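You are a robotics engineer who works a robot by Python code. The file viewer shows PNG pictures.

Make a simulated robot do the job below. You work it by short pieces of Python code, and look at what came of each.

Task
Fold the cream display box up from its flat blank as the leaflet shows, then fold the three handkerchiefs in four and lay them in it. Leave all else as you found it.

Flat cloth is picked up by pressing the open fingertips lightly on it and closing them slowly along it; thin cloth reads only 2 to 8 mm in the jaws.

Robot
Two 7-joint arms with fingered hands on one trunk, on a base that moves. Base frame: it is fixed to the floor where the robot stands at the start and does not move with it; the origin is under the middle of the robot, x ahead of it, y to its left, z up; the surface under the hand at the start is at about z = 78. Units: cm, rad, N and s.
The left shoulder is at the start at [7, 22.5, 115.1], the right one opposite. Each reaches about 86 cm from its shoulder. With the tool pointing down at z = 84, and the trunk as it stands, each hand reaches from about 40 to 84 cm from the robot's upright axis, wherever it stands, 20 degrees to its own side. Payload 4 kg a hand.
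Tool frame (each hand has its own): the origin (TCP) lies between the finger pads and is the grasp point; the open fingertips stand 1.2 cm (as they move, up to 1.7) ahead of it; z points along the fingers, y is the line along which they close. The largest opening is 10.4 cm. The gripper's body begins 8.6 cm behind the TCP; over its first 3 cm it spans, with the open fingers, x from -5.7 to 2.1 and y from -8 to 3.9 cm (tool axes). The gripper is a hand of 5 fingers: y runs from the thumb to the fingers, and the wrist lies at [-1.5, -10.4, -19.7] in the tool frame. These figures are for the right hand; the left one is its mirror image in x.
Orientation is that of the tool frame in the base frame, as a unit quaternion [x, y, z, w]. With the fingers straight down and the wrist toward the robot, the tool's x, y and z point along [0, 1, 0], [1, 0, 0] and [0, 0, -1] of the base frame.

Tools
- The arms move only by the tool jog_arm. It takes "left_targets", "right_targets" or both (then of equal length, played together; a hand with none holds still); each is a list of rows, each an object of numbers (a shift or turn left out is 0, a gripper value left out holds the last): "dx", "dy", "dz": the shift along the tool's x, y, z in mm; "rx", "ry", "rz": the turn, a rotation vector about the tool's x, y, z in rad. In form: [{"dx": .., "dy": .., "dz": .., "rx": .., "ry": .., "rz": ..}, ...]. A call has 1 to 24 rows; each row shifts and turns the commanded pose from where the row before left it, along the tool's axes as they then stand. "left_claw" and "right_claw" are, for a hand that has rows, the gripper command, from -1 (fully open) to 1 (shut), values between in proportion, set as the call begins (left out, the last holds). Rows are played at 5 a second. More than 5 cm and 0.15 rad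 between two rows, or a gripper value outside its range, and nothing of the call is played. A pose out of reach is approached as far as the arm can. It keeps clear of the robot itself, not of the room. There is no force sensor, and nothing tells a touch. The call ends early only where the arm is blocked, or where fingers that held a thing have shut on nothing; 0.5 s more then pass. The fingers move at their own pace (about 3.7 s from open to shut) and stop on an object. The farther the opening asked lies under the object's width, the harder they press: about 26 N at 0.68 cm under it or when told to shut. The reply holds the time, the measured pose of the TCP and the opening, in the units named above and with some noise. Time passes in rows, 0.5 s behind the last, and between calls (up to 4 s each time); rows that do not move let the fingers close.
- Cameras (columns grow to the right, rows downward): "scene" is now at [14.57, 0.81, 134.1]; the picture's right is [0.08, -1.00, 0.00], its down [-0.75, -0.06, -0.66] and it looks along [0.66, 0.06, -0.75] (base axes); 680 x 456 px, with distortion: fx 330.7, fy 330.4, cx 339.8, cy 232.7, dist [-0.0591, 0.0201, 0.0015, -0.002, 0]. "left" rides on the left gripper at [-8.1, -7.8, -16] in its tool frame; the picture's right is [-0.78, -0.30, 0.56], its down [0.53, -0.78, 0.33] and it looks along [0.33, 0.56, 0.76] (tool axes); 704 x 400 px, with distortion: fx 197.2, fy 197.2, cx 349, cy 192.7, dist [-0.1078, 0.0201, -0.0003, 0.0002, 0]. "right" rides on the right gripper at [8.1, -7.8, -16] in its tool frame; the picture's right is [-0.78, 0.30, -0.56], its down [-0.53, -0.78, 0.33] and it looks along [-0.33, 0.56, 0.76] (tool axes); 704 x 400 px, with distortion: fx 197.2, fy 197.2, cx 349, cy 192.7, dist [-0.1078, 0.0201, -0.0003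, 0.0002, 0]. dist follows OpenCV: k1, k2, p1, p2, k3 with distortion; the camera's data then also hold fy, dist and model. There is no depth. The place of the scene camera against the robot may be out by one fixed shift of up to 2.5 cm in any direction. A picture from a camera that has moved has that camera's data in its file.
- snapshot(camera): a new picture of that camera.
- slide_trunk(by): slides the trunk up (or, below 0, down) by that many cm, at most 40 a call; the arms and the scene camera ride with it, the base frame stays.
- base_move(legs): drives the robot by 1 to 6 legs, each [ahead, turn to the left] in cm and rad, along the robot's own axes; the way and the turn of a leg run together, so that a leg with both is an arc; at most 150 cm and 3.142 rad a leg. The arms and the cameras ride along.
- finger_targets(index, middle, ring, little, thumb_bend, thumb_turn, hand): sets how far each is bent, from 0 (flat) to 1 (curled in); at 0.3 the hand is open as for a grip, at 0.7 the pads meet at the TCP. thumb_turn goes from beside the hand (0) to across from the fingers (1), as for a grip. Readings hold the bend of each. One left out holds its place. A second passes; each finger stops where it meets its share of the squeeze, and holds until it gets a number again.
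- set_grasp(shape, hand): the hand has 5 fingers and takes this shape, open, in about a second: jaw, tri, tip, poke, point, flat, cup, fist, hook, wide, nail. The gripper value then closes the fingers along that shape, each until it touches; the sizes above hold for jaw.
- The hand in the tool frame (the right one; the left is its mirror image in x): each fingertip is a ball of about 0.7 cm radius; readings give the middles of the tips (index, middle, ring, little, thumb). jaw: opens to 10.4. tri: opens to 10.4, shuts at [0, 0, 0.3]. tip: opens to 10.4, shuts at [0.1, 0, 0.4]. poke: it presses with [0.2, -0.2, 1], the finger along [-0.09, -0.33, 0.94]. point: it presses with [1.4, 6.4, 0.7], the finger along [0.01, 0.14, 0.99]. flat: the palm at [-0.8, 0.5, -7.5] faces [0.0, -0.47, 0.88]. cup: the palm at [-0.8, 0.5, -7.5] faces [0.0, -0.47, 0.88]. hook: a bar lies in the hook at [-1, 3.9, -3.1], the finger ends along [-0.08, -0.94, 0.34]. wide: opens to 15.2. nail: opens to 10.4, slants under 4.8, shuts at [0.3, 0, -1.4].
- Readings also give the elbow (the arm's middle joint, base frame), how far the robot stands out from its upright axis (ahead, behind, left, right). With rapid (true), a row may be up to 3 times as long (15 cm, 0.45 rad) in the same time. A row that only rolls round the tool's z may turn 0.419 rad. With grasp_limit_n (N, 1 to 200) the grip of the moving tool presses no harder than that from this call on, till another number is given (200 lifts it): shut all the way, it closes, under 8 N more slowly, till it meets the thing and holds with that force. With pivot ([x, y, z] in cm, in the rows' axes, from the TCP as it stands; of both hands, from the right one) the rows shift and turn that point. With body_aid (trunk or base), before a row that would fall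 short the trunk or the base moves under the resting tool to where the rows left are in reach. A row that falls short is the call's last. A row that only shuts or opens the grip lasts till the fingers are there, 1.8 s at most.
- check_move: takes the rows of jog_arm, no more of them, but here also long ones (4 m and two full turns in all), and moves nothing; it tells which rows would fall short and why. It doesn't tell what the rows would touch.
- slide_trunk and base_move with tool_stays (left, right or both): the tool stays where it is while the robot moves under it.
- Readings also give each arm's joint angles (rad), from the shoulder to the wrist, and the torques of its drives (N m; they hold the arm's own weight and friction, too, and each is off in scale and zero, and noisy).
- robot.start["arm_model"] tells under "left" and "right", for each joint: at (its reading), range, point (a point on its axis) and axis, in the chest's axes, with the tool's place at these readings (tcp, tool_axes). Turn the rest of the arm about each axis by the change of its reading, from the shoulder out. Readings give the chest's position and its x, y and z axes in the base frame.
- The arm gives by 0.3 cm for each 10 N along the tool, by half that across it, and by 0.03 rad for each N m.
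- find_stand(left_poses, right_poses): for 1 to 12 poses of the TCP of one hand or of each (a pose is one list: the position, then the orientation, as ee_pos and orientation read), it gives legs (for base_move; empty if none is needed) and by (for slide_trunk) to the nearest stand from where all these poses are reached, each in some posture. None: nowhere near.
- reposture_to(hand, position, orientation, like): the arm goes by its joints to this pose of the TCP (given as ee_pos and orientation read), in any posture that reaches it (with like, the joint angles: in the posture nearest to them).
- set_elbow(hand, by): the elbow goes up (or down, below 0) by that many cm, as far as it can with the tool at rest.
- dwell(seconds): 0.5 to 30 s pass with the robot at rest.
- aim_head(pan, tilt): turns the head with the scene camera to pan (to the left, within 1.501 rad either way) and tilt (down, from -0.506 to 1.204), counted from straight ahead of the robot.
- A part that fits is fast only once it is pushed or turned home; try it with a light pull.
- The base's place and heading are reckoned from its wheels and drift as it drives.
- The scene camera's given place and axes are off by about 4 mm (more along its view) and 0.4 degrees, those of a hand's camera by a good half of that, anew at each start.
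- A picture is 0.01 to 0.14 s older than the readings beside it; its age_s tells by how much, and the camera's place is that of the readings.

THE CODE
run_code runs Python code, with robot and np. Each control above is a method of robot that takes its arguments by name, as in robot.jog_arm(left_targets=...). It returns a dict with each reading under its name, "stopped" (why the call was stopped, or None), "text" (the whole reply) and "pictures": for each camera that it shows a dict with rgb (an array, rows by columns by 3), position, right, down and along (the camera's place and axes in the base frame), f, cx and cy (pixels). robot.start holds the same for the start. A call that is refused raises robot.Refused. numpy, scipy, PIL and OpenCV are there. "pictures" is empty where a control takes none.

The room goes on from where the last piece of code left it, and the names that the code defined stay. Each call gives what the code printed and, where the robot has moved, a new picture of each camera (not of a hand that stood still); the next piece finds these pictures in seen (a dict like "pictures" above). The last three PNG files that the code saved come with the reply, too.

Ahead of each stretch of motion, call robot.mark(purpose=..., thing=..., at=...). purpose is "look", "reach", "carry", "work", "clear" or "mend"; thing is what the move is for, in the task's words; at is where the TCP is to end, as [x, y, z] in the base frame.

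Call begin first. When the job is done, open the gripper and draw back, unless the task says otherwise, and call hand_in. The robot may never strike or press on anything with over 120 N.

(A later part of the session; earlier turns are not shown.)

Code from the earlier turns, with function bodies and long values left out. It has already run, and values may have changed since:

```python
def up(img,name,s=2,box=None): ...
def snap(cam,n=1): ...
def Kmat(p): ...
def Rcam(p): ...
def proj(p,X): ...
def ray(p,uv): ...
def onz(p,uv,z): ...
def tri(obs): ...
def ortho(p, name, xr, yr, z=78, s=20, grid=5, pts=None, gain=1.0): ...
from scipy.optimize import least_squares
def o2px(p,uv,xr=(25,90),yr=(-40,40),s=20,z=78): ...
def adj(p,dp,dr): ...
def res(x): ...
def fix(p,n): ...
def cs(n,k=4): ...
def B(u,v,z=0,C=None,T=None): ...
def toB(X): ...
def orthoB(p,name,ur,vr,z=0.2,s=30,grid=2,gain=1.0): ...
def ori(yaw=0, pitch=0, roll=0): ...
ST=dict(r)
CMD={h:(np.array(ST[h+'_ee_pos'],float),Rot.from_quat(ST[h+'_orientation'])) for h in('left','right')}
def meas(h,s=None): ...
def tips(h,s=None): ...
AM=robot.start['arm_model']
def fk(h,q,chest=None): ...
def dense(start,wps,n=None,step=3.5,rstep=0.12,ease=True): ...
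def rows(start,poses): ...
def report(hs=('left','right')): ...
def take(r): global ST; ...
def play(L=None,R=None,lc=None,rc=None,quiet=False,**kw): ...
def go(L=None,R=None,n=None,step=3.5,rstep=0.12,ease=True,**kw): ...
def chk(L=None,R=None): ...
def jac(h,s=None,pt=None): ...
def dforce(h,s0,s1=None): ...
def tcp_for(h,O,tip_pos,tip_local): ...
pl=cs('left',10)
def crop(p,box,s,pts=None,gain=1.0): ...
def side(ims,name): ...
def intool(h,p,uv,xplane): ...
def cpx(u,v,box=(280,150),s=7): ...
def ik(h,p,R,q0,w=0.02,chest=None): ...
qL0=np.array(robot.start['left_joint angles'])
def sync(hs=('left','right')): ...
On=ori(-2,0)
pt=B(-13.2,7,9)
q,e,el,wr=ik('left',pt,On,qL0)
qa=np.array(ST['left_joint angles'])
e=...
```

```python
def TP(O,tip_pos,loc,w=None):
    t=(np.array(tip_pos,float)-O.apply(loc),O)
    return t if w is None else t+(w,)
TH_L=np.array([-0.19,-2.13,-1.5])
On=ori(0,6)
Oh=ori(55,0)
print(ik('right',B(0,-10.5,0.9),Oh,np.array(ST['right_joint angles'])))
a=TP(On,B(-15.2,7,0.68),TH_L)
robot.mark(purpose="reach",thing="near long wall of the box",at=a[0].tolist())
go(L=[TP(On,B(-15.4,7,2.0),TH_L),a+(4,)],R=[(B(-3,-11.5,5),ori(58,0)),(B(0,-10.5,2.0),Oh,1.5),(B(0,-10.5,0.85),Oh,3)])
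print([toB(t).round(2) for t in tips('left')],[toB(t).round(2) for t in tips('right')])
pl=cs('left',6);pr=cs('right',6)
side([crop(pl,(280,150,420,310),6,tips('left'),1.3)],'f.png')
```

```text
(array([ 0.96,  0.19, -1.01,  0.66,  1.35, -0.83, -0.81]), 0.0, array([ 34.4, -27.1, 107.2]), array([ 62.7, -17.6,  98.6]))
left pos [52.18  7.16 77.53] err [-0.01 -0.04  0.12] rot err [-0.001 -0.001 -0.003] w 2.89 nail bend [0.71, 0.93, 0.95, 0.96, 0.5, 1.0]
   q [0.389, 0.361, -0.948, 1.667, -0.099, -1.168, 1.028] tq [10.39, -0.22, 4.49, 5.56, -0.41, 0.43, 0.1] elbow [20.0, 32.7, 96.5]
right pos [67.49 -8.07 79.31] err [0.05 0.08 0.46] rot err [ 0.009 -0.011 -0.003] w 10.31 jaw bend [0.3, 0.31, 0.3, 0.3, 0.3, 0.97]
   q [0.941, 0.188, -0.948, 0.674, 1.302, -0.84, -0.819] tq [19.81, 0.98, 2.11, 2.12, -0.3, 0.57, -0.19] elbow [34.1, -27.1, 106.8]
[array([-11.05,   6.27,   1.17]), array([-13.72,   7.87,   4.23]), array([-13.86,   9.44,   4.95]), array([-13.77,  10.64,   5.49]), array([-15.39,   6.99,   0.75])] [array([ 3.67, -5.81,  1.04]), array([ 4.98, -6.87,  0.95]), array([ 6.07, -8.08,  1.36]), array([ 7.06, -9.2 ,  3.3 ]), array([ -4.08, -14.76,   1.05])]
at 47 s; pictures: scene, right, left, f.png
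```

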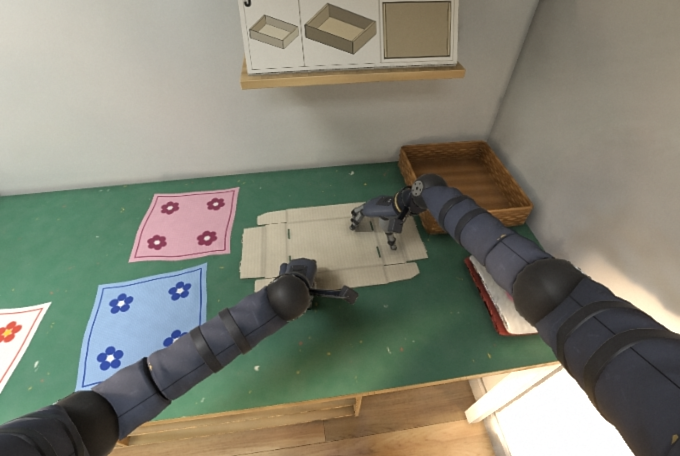

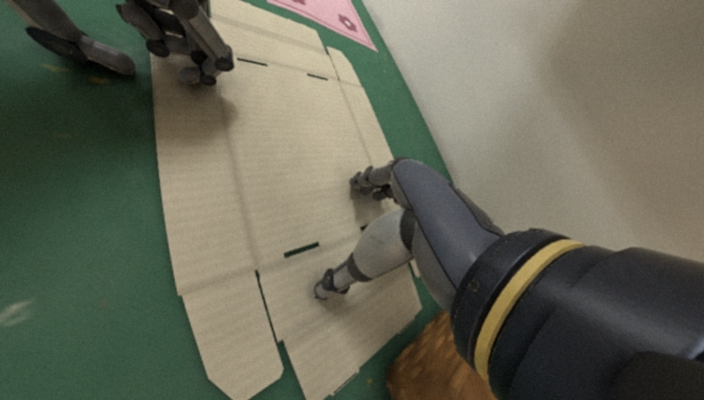

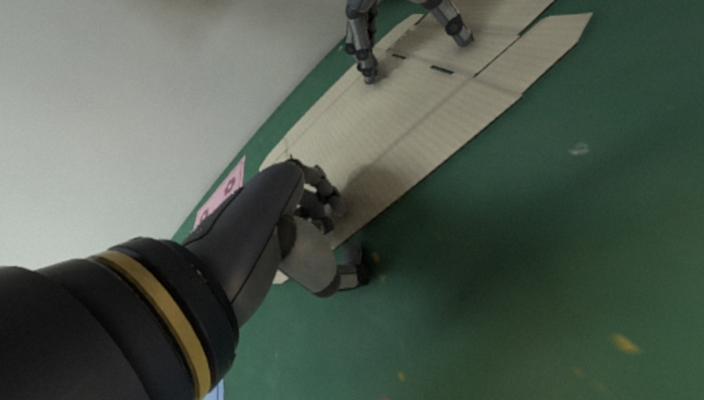

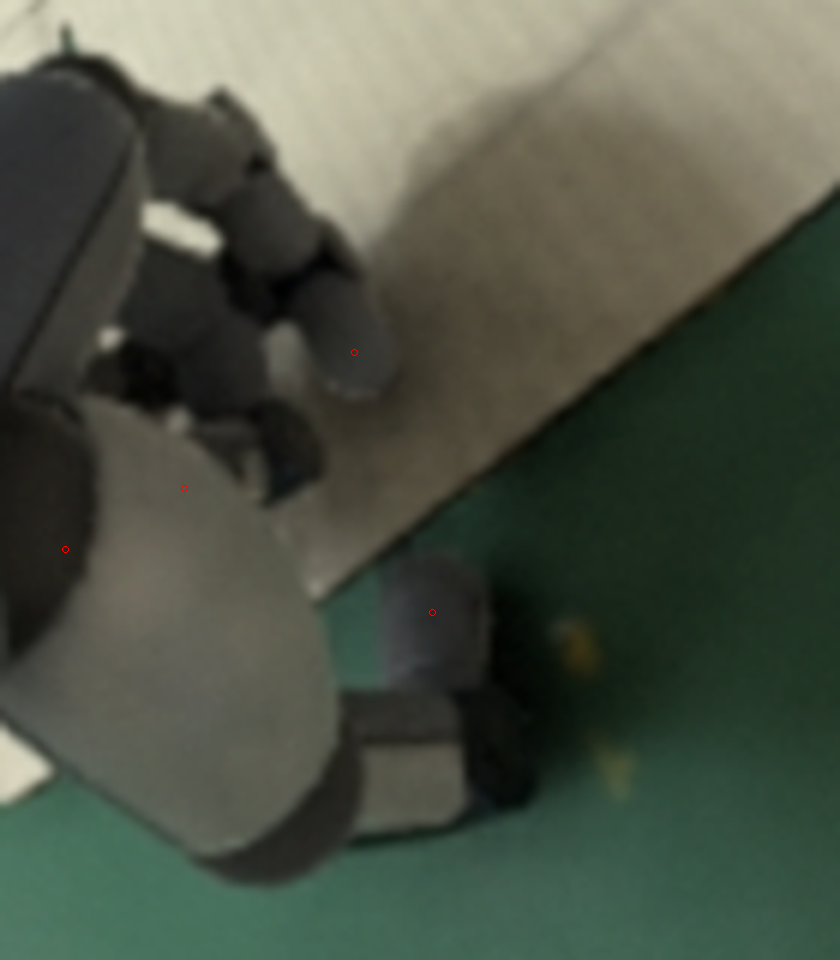

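```python
def look(boxL=(280,150,420,310),boxR=(60,10,260,130),g=1.4,name='f.png'):
    pl=cs('left',6);pr=cs('right',6)
    side([crop(pl,boxL,5,tips('left'),g),crop(pr,boxR,5,tips('left'),g)],name); return pl,pr
def tb(h): return np.array([toB(t) for t in tips(h)]).round(2)
s0=dict(ST)
robot.mark(purpose="work",thing="near long wall, fold up",at=TP(On,B(-13.9,7,0.6),TH_L)[0].tolist())
go(L=[TP(On,B(-13.9,7,0.6),TH_L)],n=6)
print(tb('left')[[0,4]],dforce('left',s0),ST['left_fingertips'][4])
pl,pr=look()
```

```text
left pos [53.29  7.3  77.53] err [-0.18 -0.09  0.2 ] rot err [-0.003 -0.    -0.003] w 2.92 nail bend [0.71, 0.93, 0.95, 0.96, 0.5, 1.0]
   q [0.412, 0.353, -0.939, 1.63, -0.077, -1.148, 1.012] tq [11.1, 1.03, 4.92, 4.57, -0.74, 0.63, 0.14] elbow [20.7, 32.4, 96.7]
[[ -9.93   6.25   1.16]
 [-14.27   6.97   0.75]] [-3.3 -0.9  2.1] [-0.19, -2.31, -1.47]
at 49 s; pictures: scene, left, f.png
```

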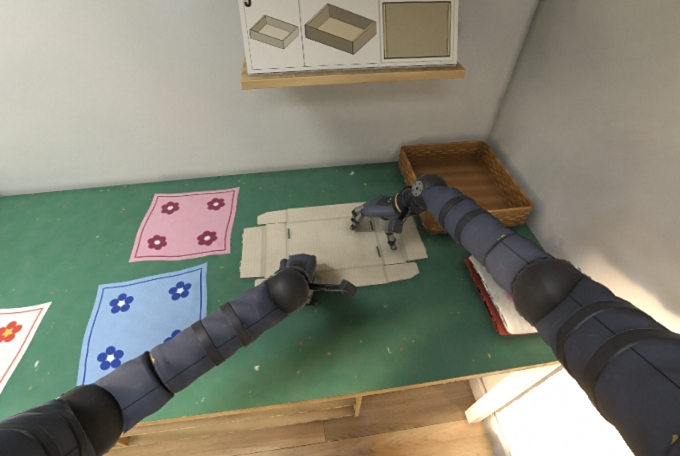

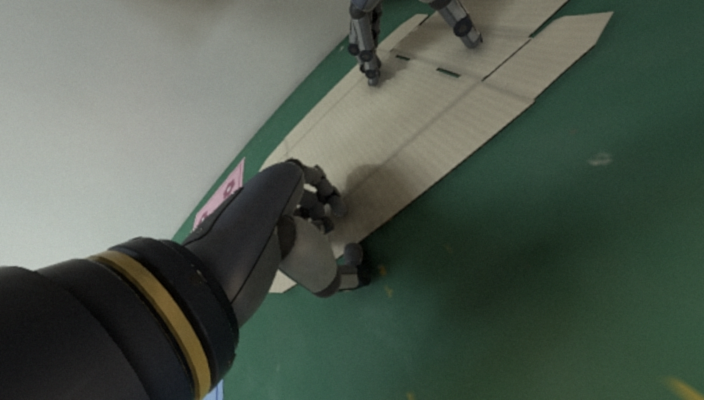

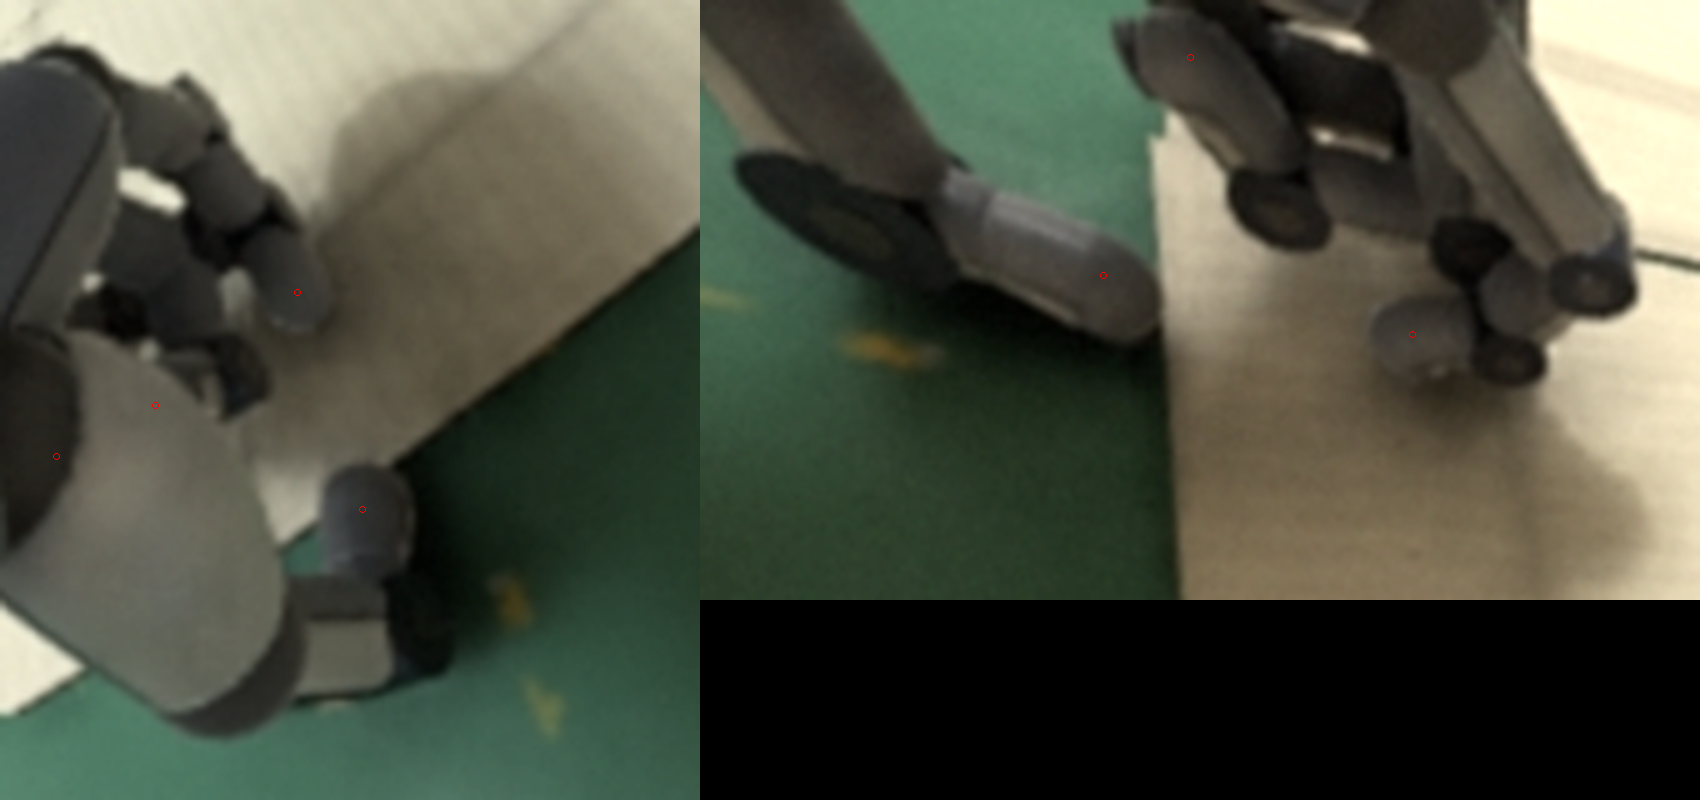

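```python
go(L=[TP(On,B(-13.4,7,0.6),TH_L)],n=4)
print(tb('left')[[0,4]],dforce('left',s0),ST['left_fingertips'][4]); report(['right'])
pl,pr=look()
```

```text
left pos [53.71  7.34 77.55] err [-0.26 -0.12  0.22] rot err [-0.004  0.001 -0.003] w 2.94 nail bend [0.71, 0.93, 0.95, 0.96, 0.5, 1.0]
   q [0.419, 0.349, -0.935, 1.618, -0.07, -1.143, 1.007] tq [11.23, 1.66, 5.37, 3.9, -1.12, 0.53, 0.11] elbow [20.9, 32.3, 96.8]
[[ -9.5    6.23   1.18]
 [-13.84   6.96   0.77]] [-5.  -1.5  3.3] [-0.19, -2.31, -1.47]
right pos [67.54 -8.12 79.3 ] err [0.1  0.03 0.45] rot err [ 0.007 -0.011 -0.007] w 10.39 jaw bend [0.3, 0.29, 0.3, 0.3, 0.3, 0.97]
   q [0.942, 0.185, -0.949, 0.668, 1.299, -0.838, -0.813] tq [19.29, 0.79, 1.52, 2.44, -0.08, 0.01, -0.22] elbow [34.2, -27.0, 106.8]
at 50 s; pictures: scene, left, f.png
```

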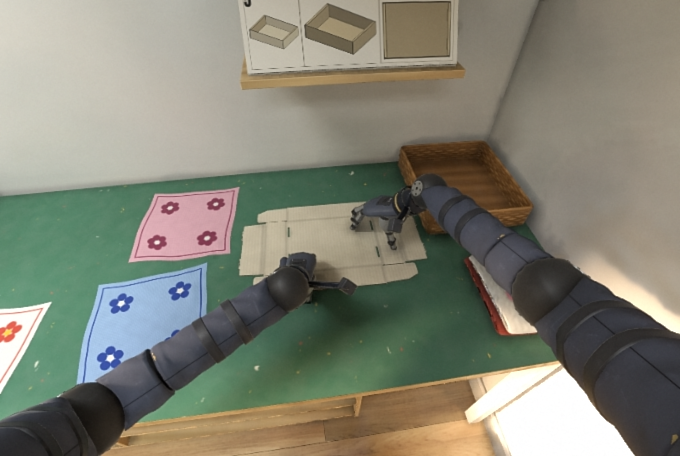

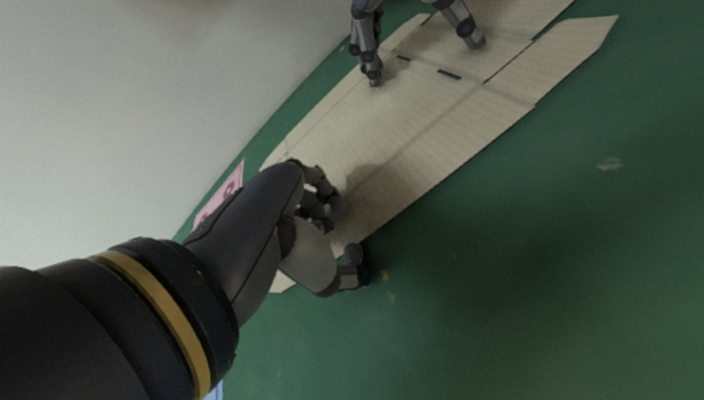

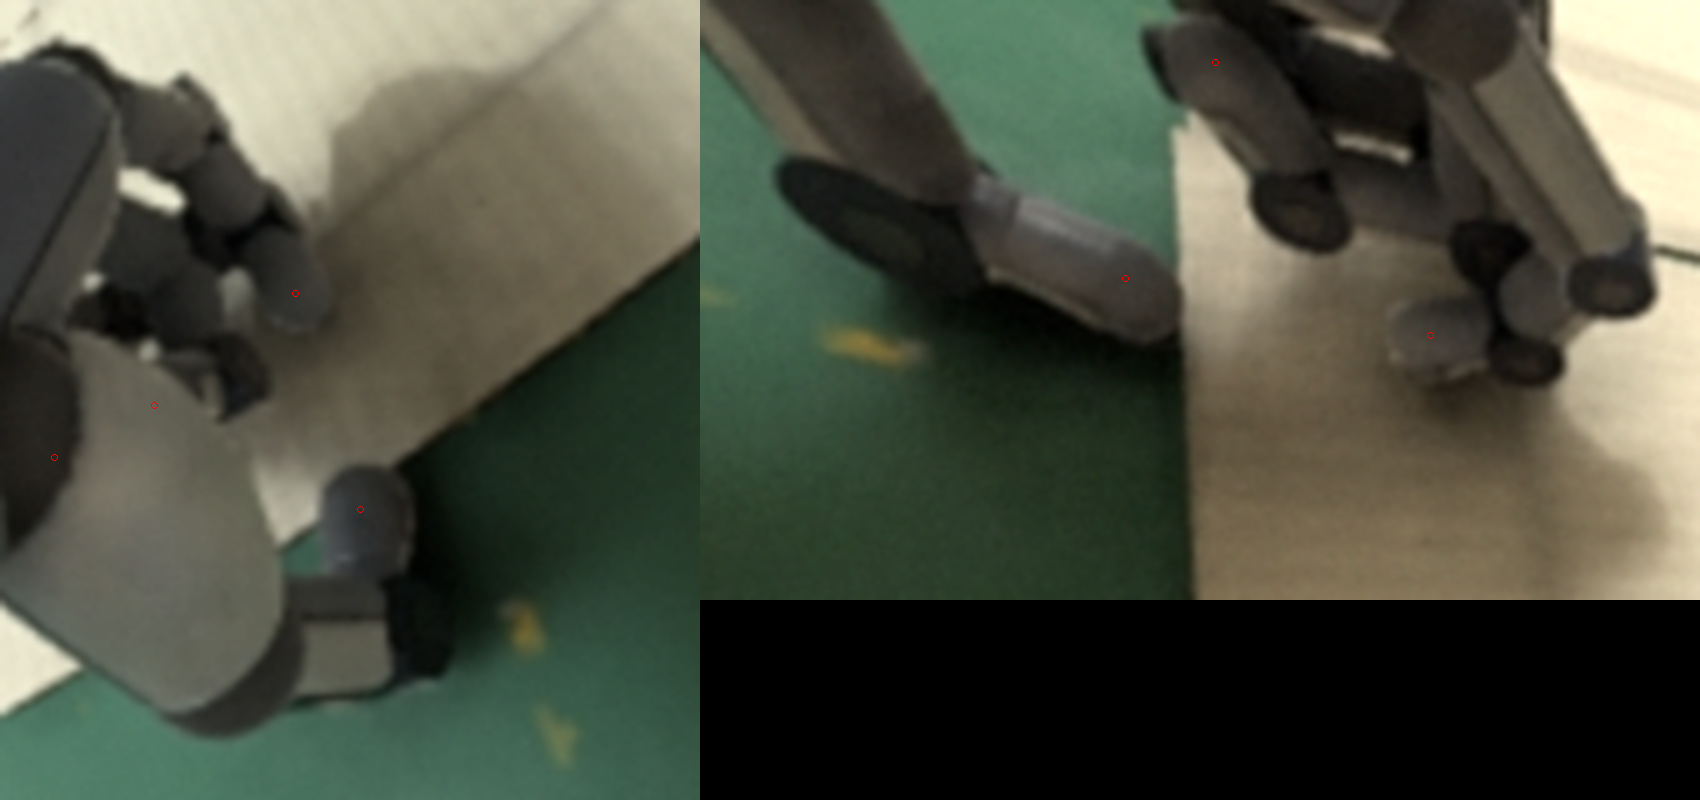

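```python
go(L=[TP(On,B(-13.32,7,1.0),TH_L),TP(On,B(-13.15,7,1.5),TH_L),TP(On,B(-12.95,7,2.0),TH_L)],n=7)
print(tb('left')[[0,4]],dforce('left',s0),ST['left_fingertips'][4])
pl,pr=look(boxR=(60,0,260,130))
```

```text
left pos [54.49  7.49 78.69] err [ 0.08 -0.03 -0.04] rot err [-0.001 -0.001 -0.003] w 2.86 nail bend [0.71, 0.93, 0.95, 0.96, 0.5, 1.0]
   q [0.447, 0.358, -0.941, 1.63, -0.047, -1.166, 1.004] tq [11.74, 0.28, 4.76, 6.58, -0.5, 0.44, 0.1] elbow [21.7, 32.5, 97.3]
[[ -8.71   6.26   2.33]
 [-12.97   6.95   2.01]] [ 1.8 -1.5 -4. ] [-0.22, -2.21, -1.56]
at 52 s; pictures: scene, left, f.png
```

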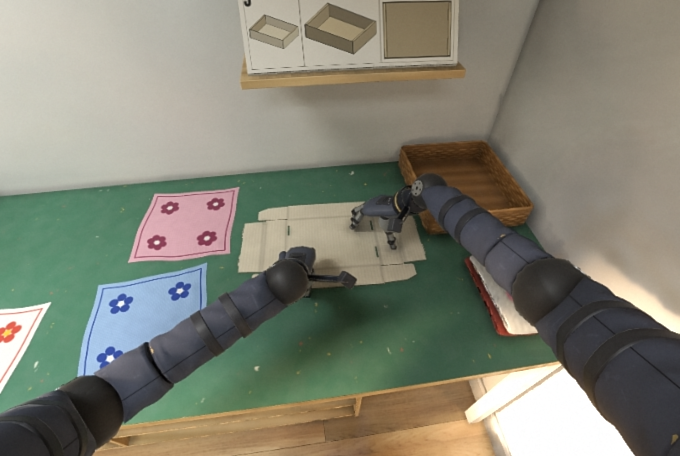

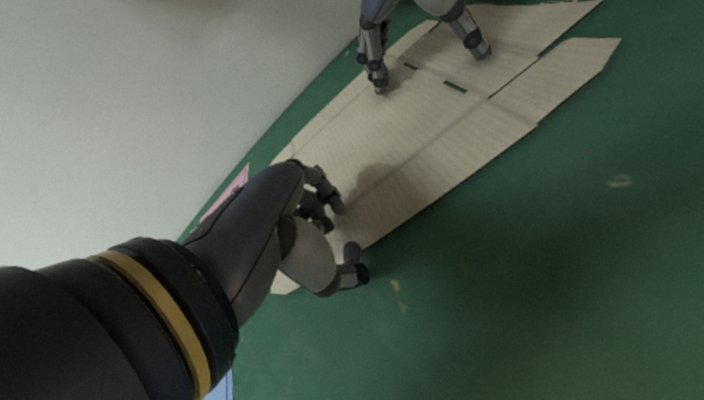

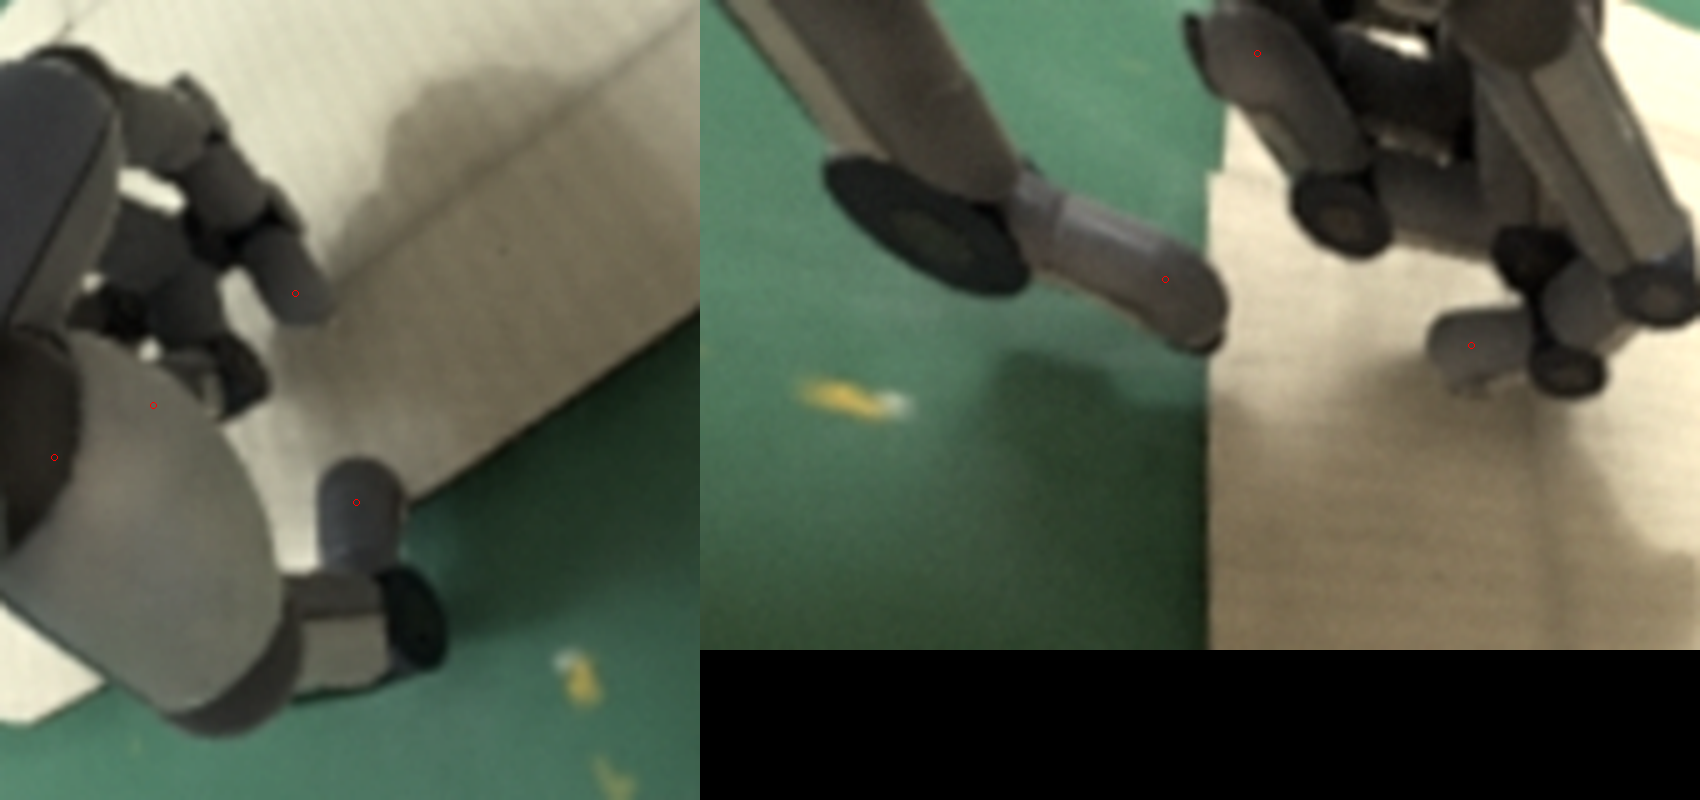

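```python
ps=cs('scene',6)
orthoB(pr,'b1.png',(-18,16),(-26,26),z=0.25,s=26); orthoB(pl,'b2.png',(-18,16),(-26,26),z=0.25,s=26); orthoB(ps,'b3.png',(-18,16),(-26,26),z=0.25,s=26)
```

```text
at 52 s; pictures: b1.png, b2.png, b3.png
```

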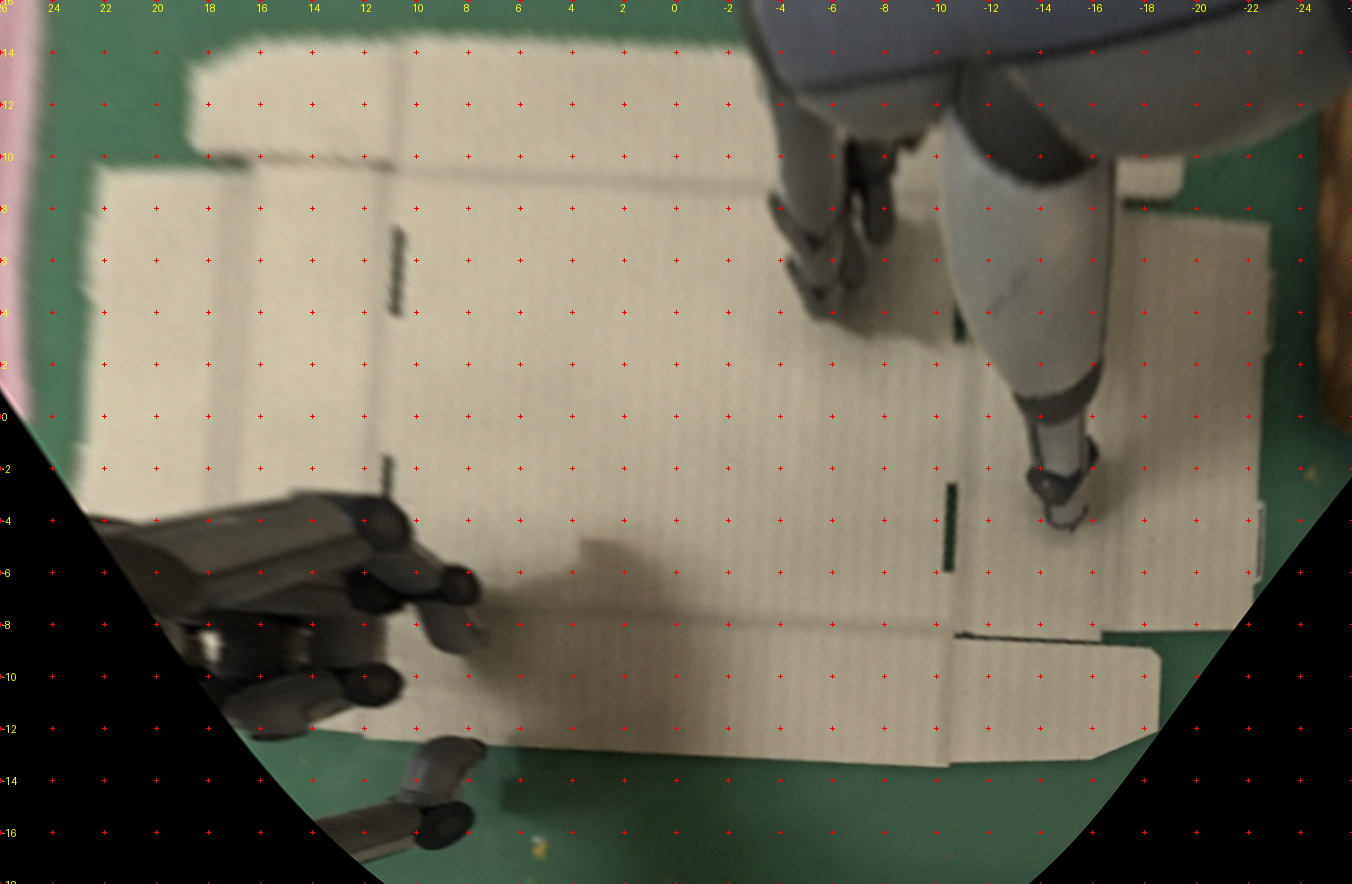

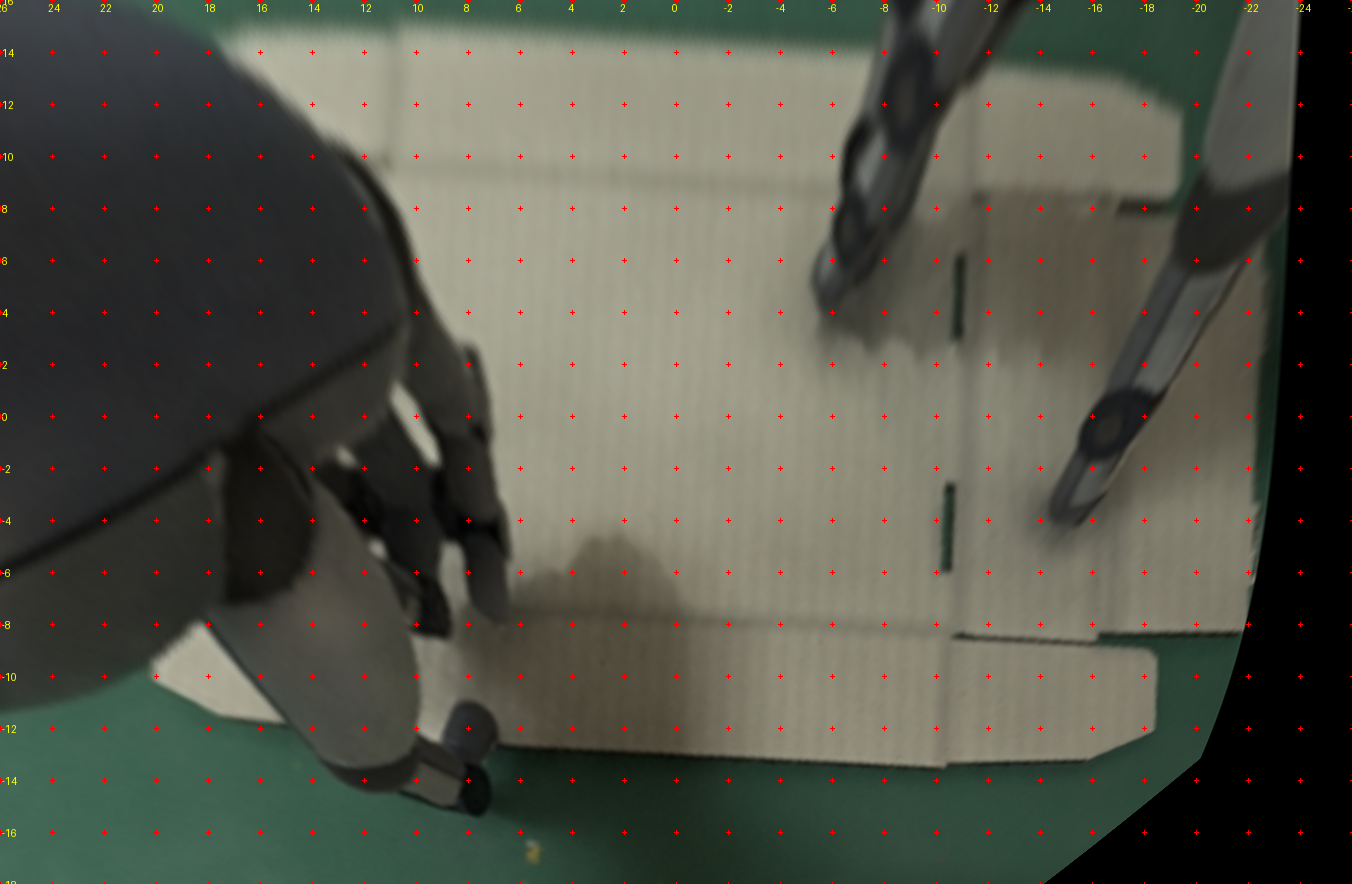

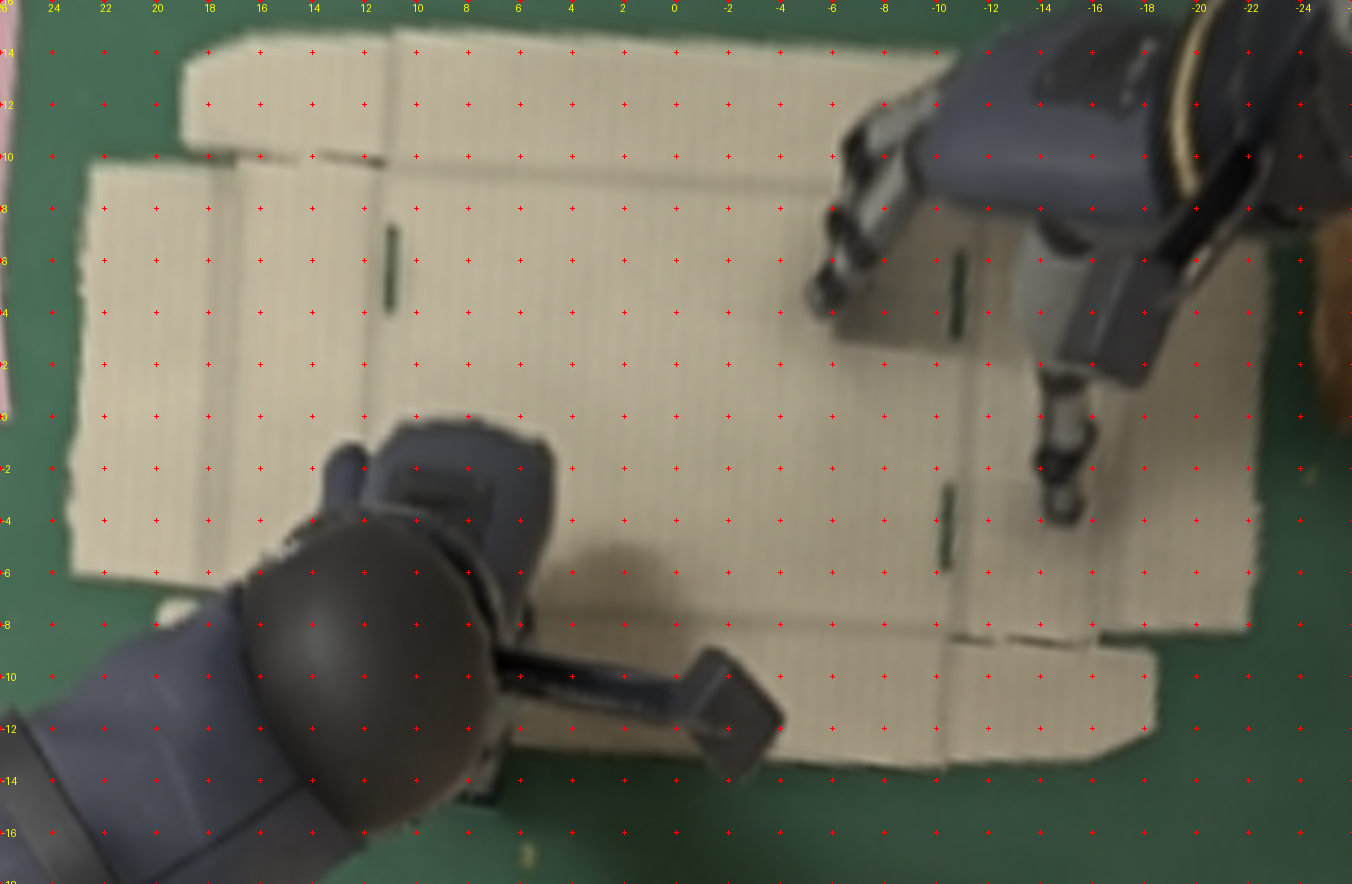

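```python
BC=B(0.66,0.15)[:2]; BT=np.radians(5.45); YB=5.45
robot.mark(purpose="mend",thing="near long wall, take its edge again",at=B(-12,1,0).tolist())
On=ori(YB-25,6)
c=CMD['right'][0]
s1=dict(ST)
go(L=[TP(On,B(-15.0,2.5,1.5),TH_L),TP(On,B(-14.8,2,0.68),TH_L,2)],R=[(c+[0,0,-0.55],ori(55,0.7))])
print(tb('right'),dforce('right',s1)); s0=dict(ST)
robot.mark(purpose="work",thing="near long wall, fold up",at=B(-11,1,2).tolist())
def arcN(phi,d,v=2,r=5.3,off=(-0.54,0.43)):
    f=np.radians(phi); return B(-8.45-(r-d)*np.cos(f)+off[0],v,0.25+(r-d)*np.sin(f)+off[1])
go(L=[TP(On,arcN(0,0.65),TH_L)],n=4)
print(tb('left')[[0,4]],dforce('left',s0),ST['left_fingertips'][4])
pl,pr=look(boxR=(60,0,260,160))
```

```text
left pos [53.9   2.52 77.49] err [0.03 0.03 0.08] rot err [ 0.003 -0.005 -0.   ] w 2.89 nail bend [0.71, 0.93, 0.95, 0.96, 0.5, 1.0]
   q [0.515, 0.351, -1.04, 1.557, 0.122, -0.955, 0.756] tq [11.06, -0.96, 5.09, 6.36, -0.33, 0.59, 0.18] elbow [23.4, 32.2, 98.2]
right pos [67.71 -7.97 79.21] err [0.27 0.18 0.91] rot err [ 0.013 -0.015 -0.009] w 10.34 jaw bend [0.3, 0.3, 0.3, 0.3, 0.28, 0.97]
   q [0.934, 0.185, -0.937, 0.665, 1.311, -0.822, -0.834] tq [13.61, 2.73, -0.39, 0.28, -0.8, -0.68, -0.17] elbow [34.0, -27.0, 106.7]
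[[  3.55  -5.75   1.04]
 [  4.84  -6.79   1.04]
 [  6.04  -7.92   1.36]
 [  7.05  -9.03   3.3 ]
 [ -3.79 -15.02   0.92]] [0.9 1.  5.8]
left pos [54.63  2.52 77.61] err [-0.39 -0.08  0.2 ] rot err [ 0.002  0.004 -0.   ] w 2.89 nail bend [0.71, 0.93, 0.95, 0.96, 0.5, 1.0]
   q [0.534, 0.342, -1.035, 1.527, 0.152, -0.946, 0.738] tq [13.51, 1.03, 5.81, 3.59, -1.06, 1.0, 0.04] elbow [24.0, 31.99, 98.4]
[[-10.24   0.09   1.23]
 [-14.33   1.96   0.77]] [-10.5   0.7   6.5] [-0.32, -2.41, -1.41]
at 55 s; pictures: scene, right, left, f.png
```

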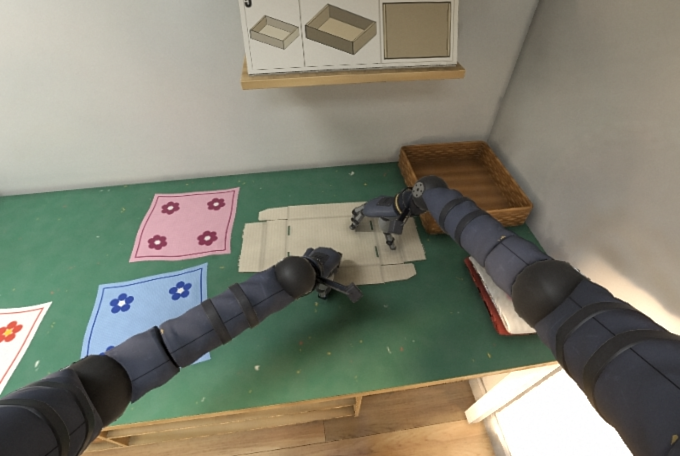

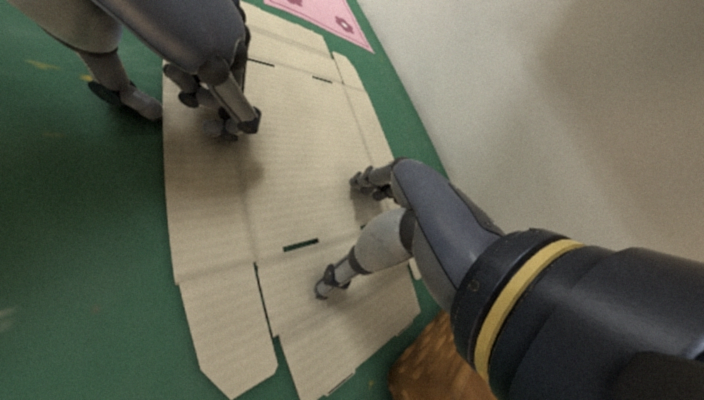

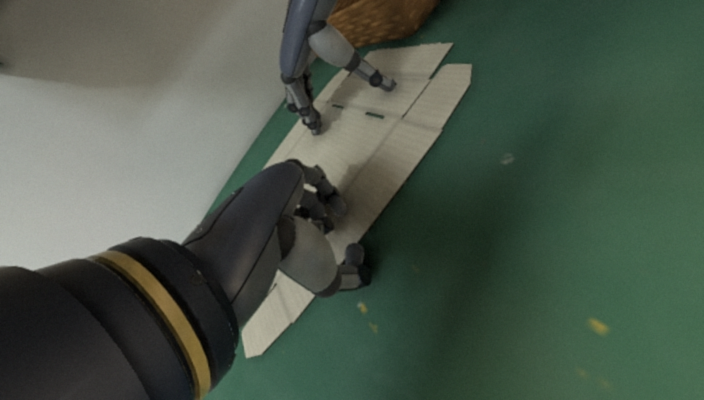

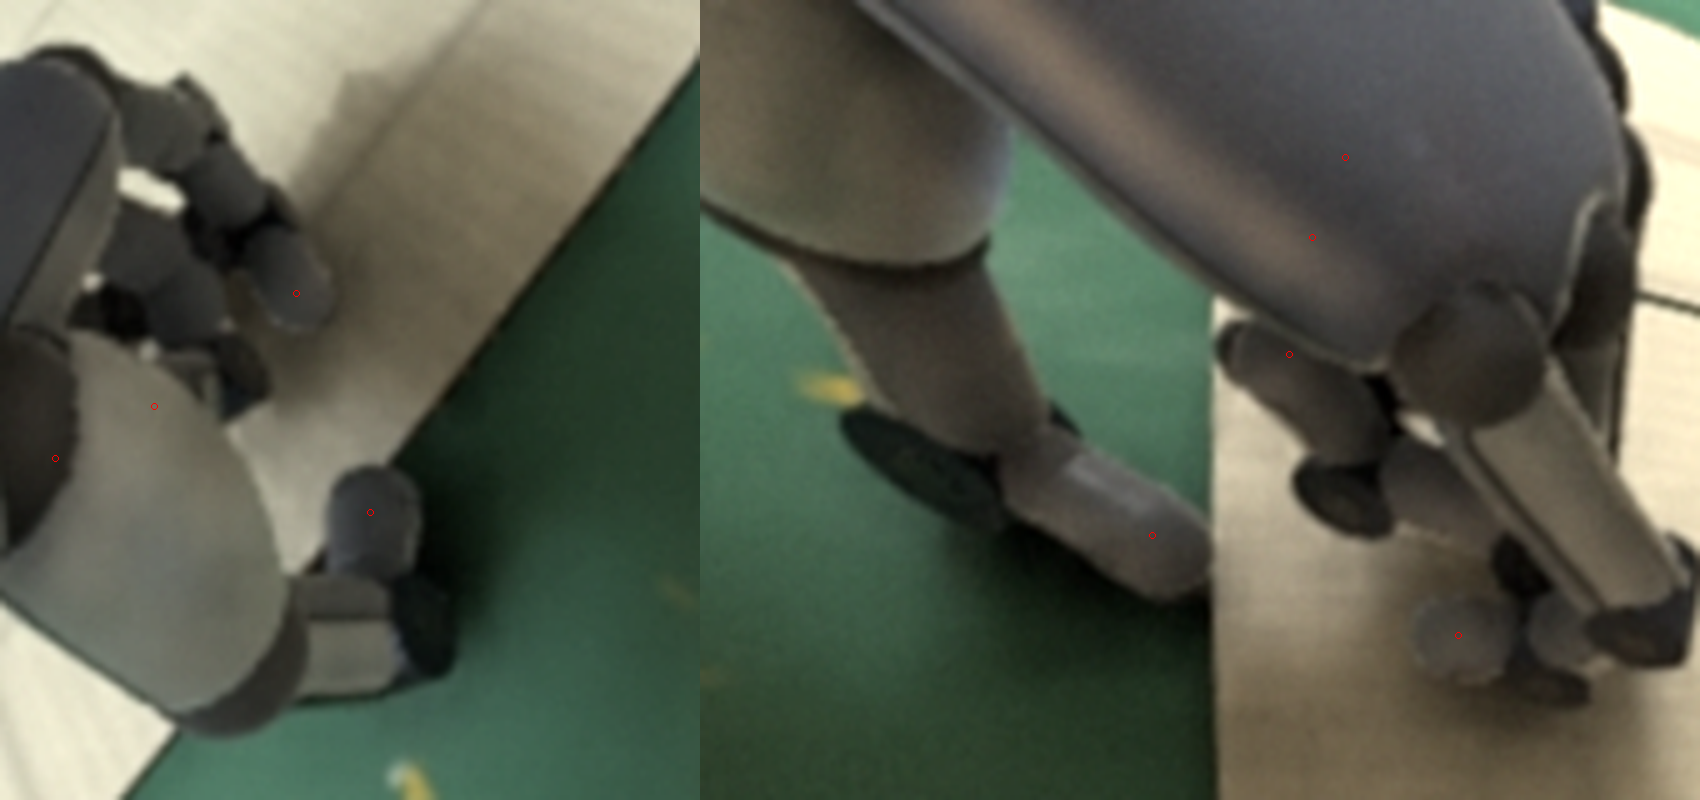

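```python
play(L=[TP(On,arcN(f,0.65),TH_L) for f in (2,5,8,11,14,16)])
print(tb('left')[[0,4]],dforce('left',s0),ST['left_fingertips'][4])
pl,pr=look(boxR=(60,0,260,160))
```

```text
left pos [55.18  2.6  78.64] err [-0.02 -0.01 -0.05] rot err [ 0.003 -0.002 -0.   ] w 2.81 nail bend [0.71, 0.93, 0.95, 0.96, 0.5, 1.0]
   q [0.546, 0.347, -1.028, 1.546, 0.164, -0.967, 0.73] tq [12.28, -0.02, 5.27, 6.39, -0.33, 0.68, 0.11] elbow [24.3, 32.1, 98.7]
[[ -9.69   0.12   2.27]
 [-13.45   1.97   1.93]] [-0.2 -1.5 -1.5] [-0.19, -2.09, -1.52]
at 56 s; pictures: scene, left, f.png
```

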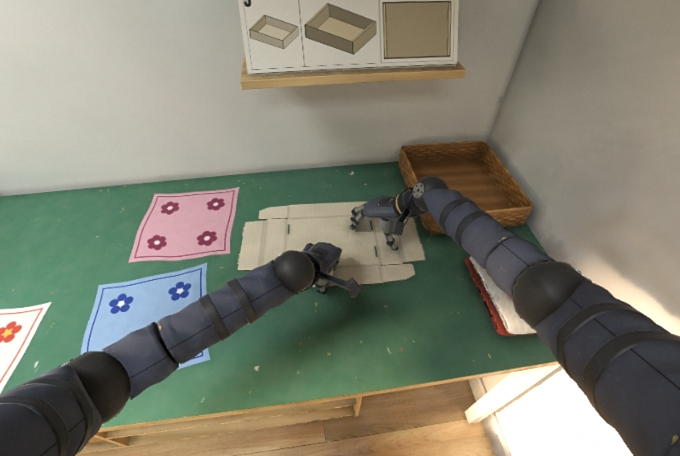

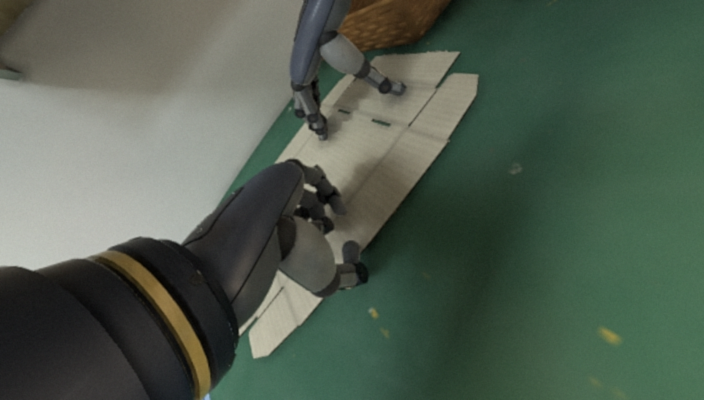

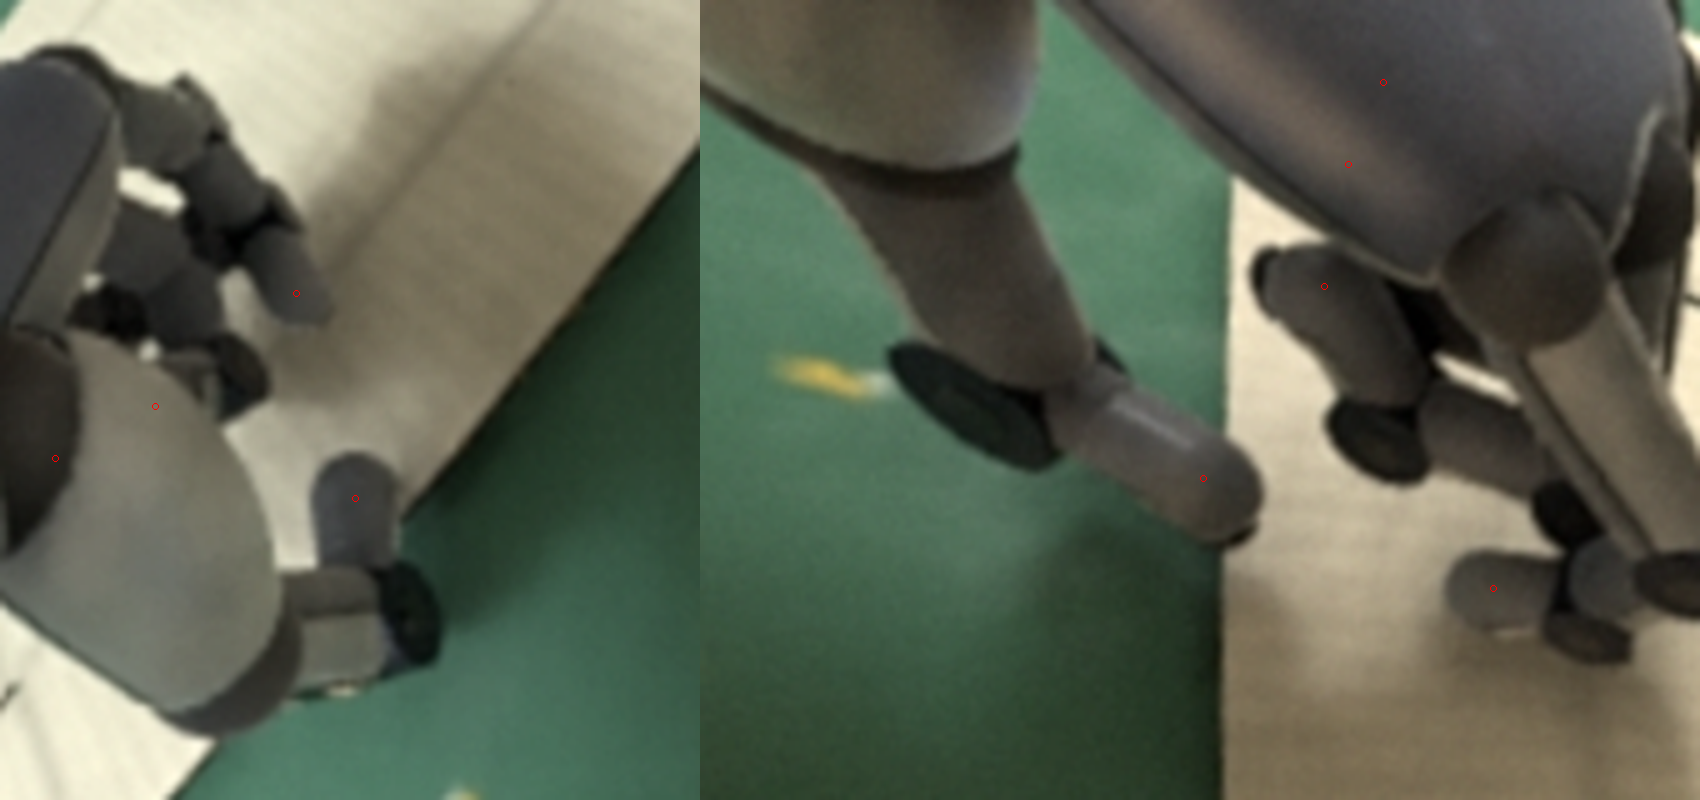

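```python
pr=cs('right',16); pl=cs('left',16)
def gam(p,g=0.55):
    q=dict(p); q['rgb']=(255*(p['rgb']/255.)**g).astype(np.uint8); return q
side([crop(gam(pr),(125,65,185,125),14,tips('left')),crop(gam(pl),(330,230,380,290),14,tips('left'))],'f.png')
orthoB(pl,'b2.png',(-18,16),(-26,26),z=0.25,s=26)
print(toB(pr['position']),toB(pl['position']))
```

```text
[-11.68757833 -11.7299256   16.89517549] [-23.09781724  -2.3451216   15.49842927]
at 56 s; pictures: f.png, b2.png
```

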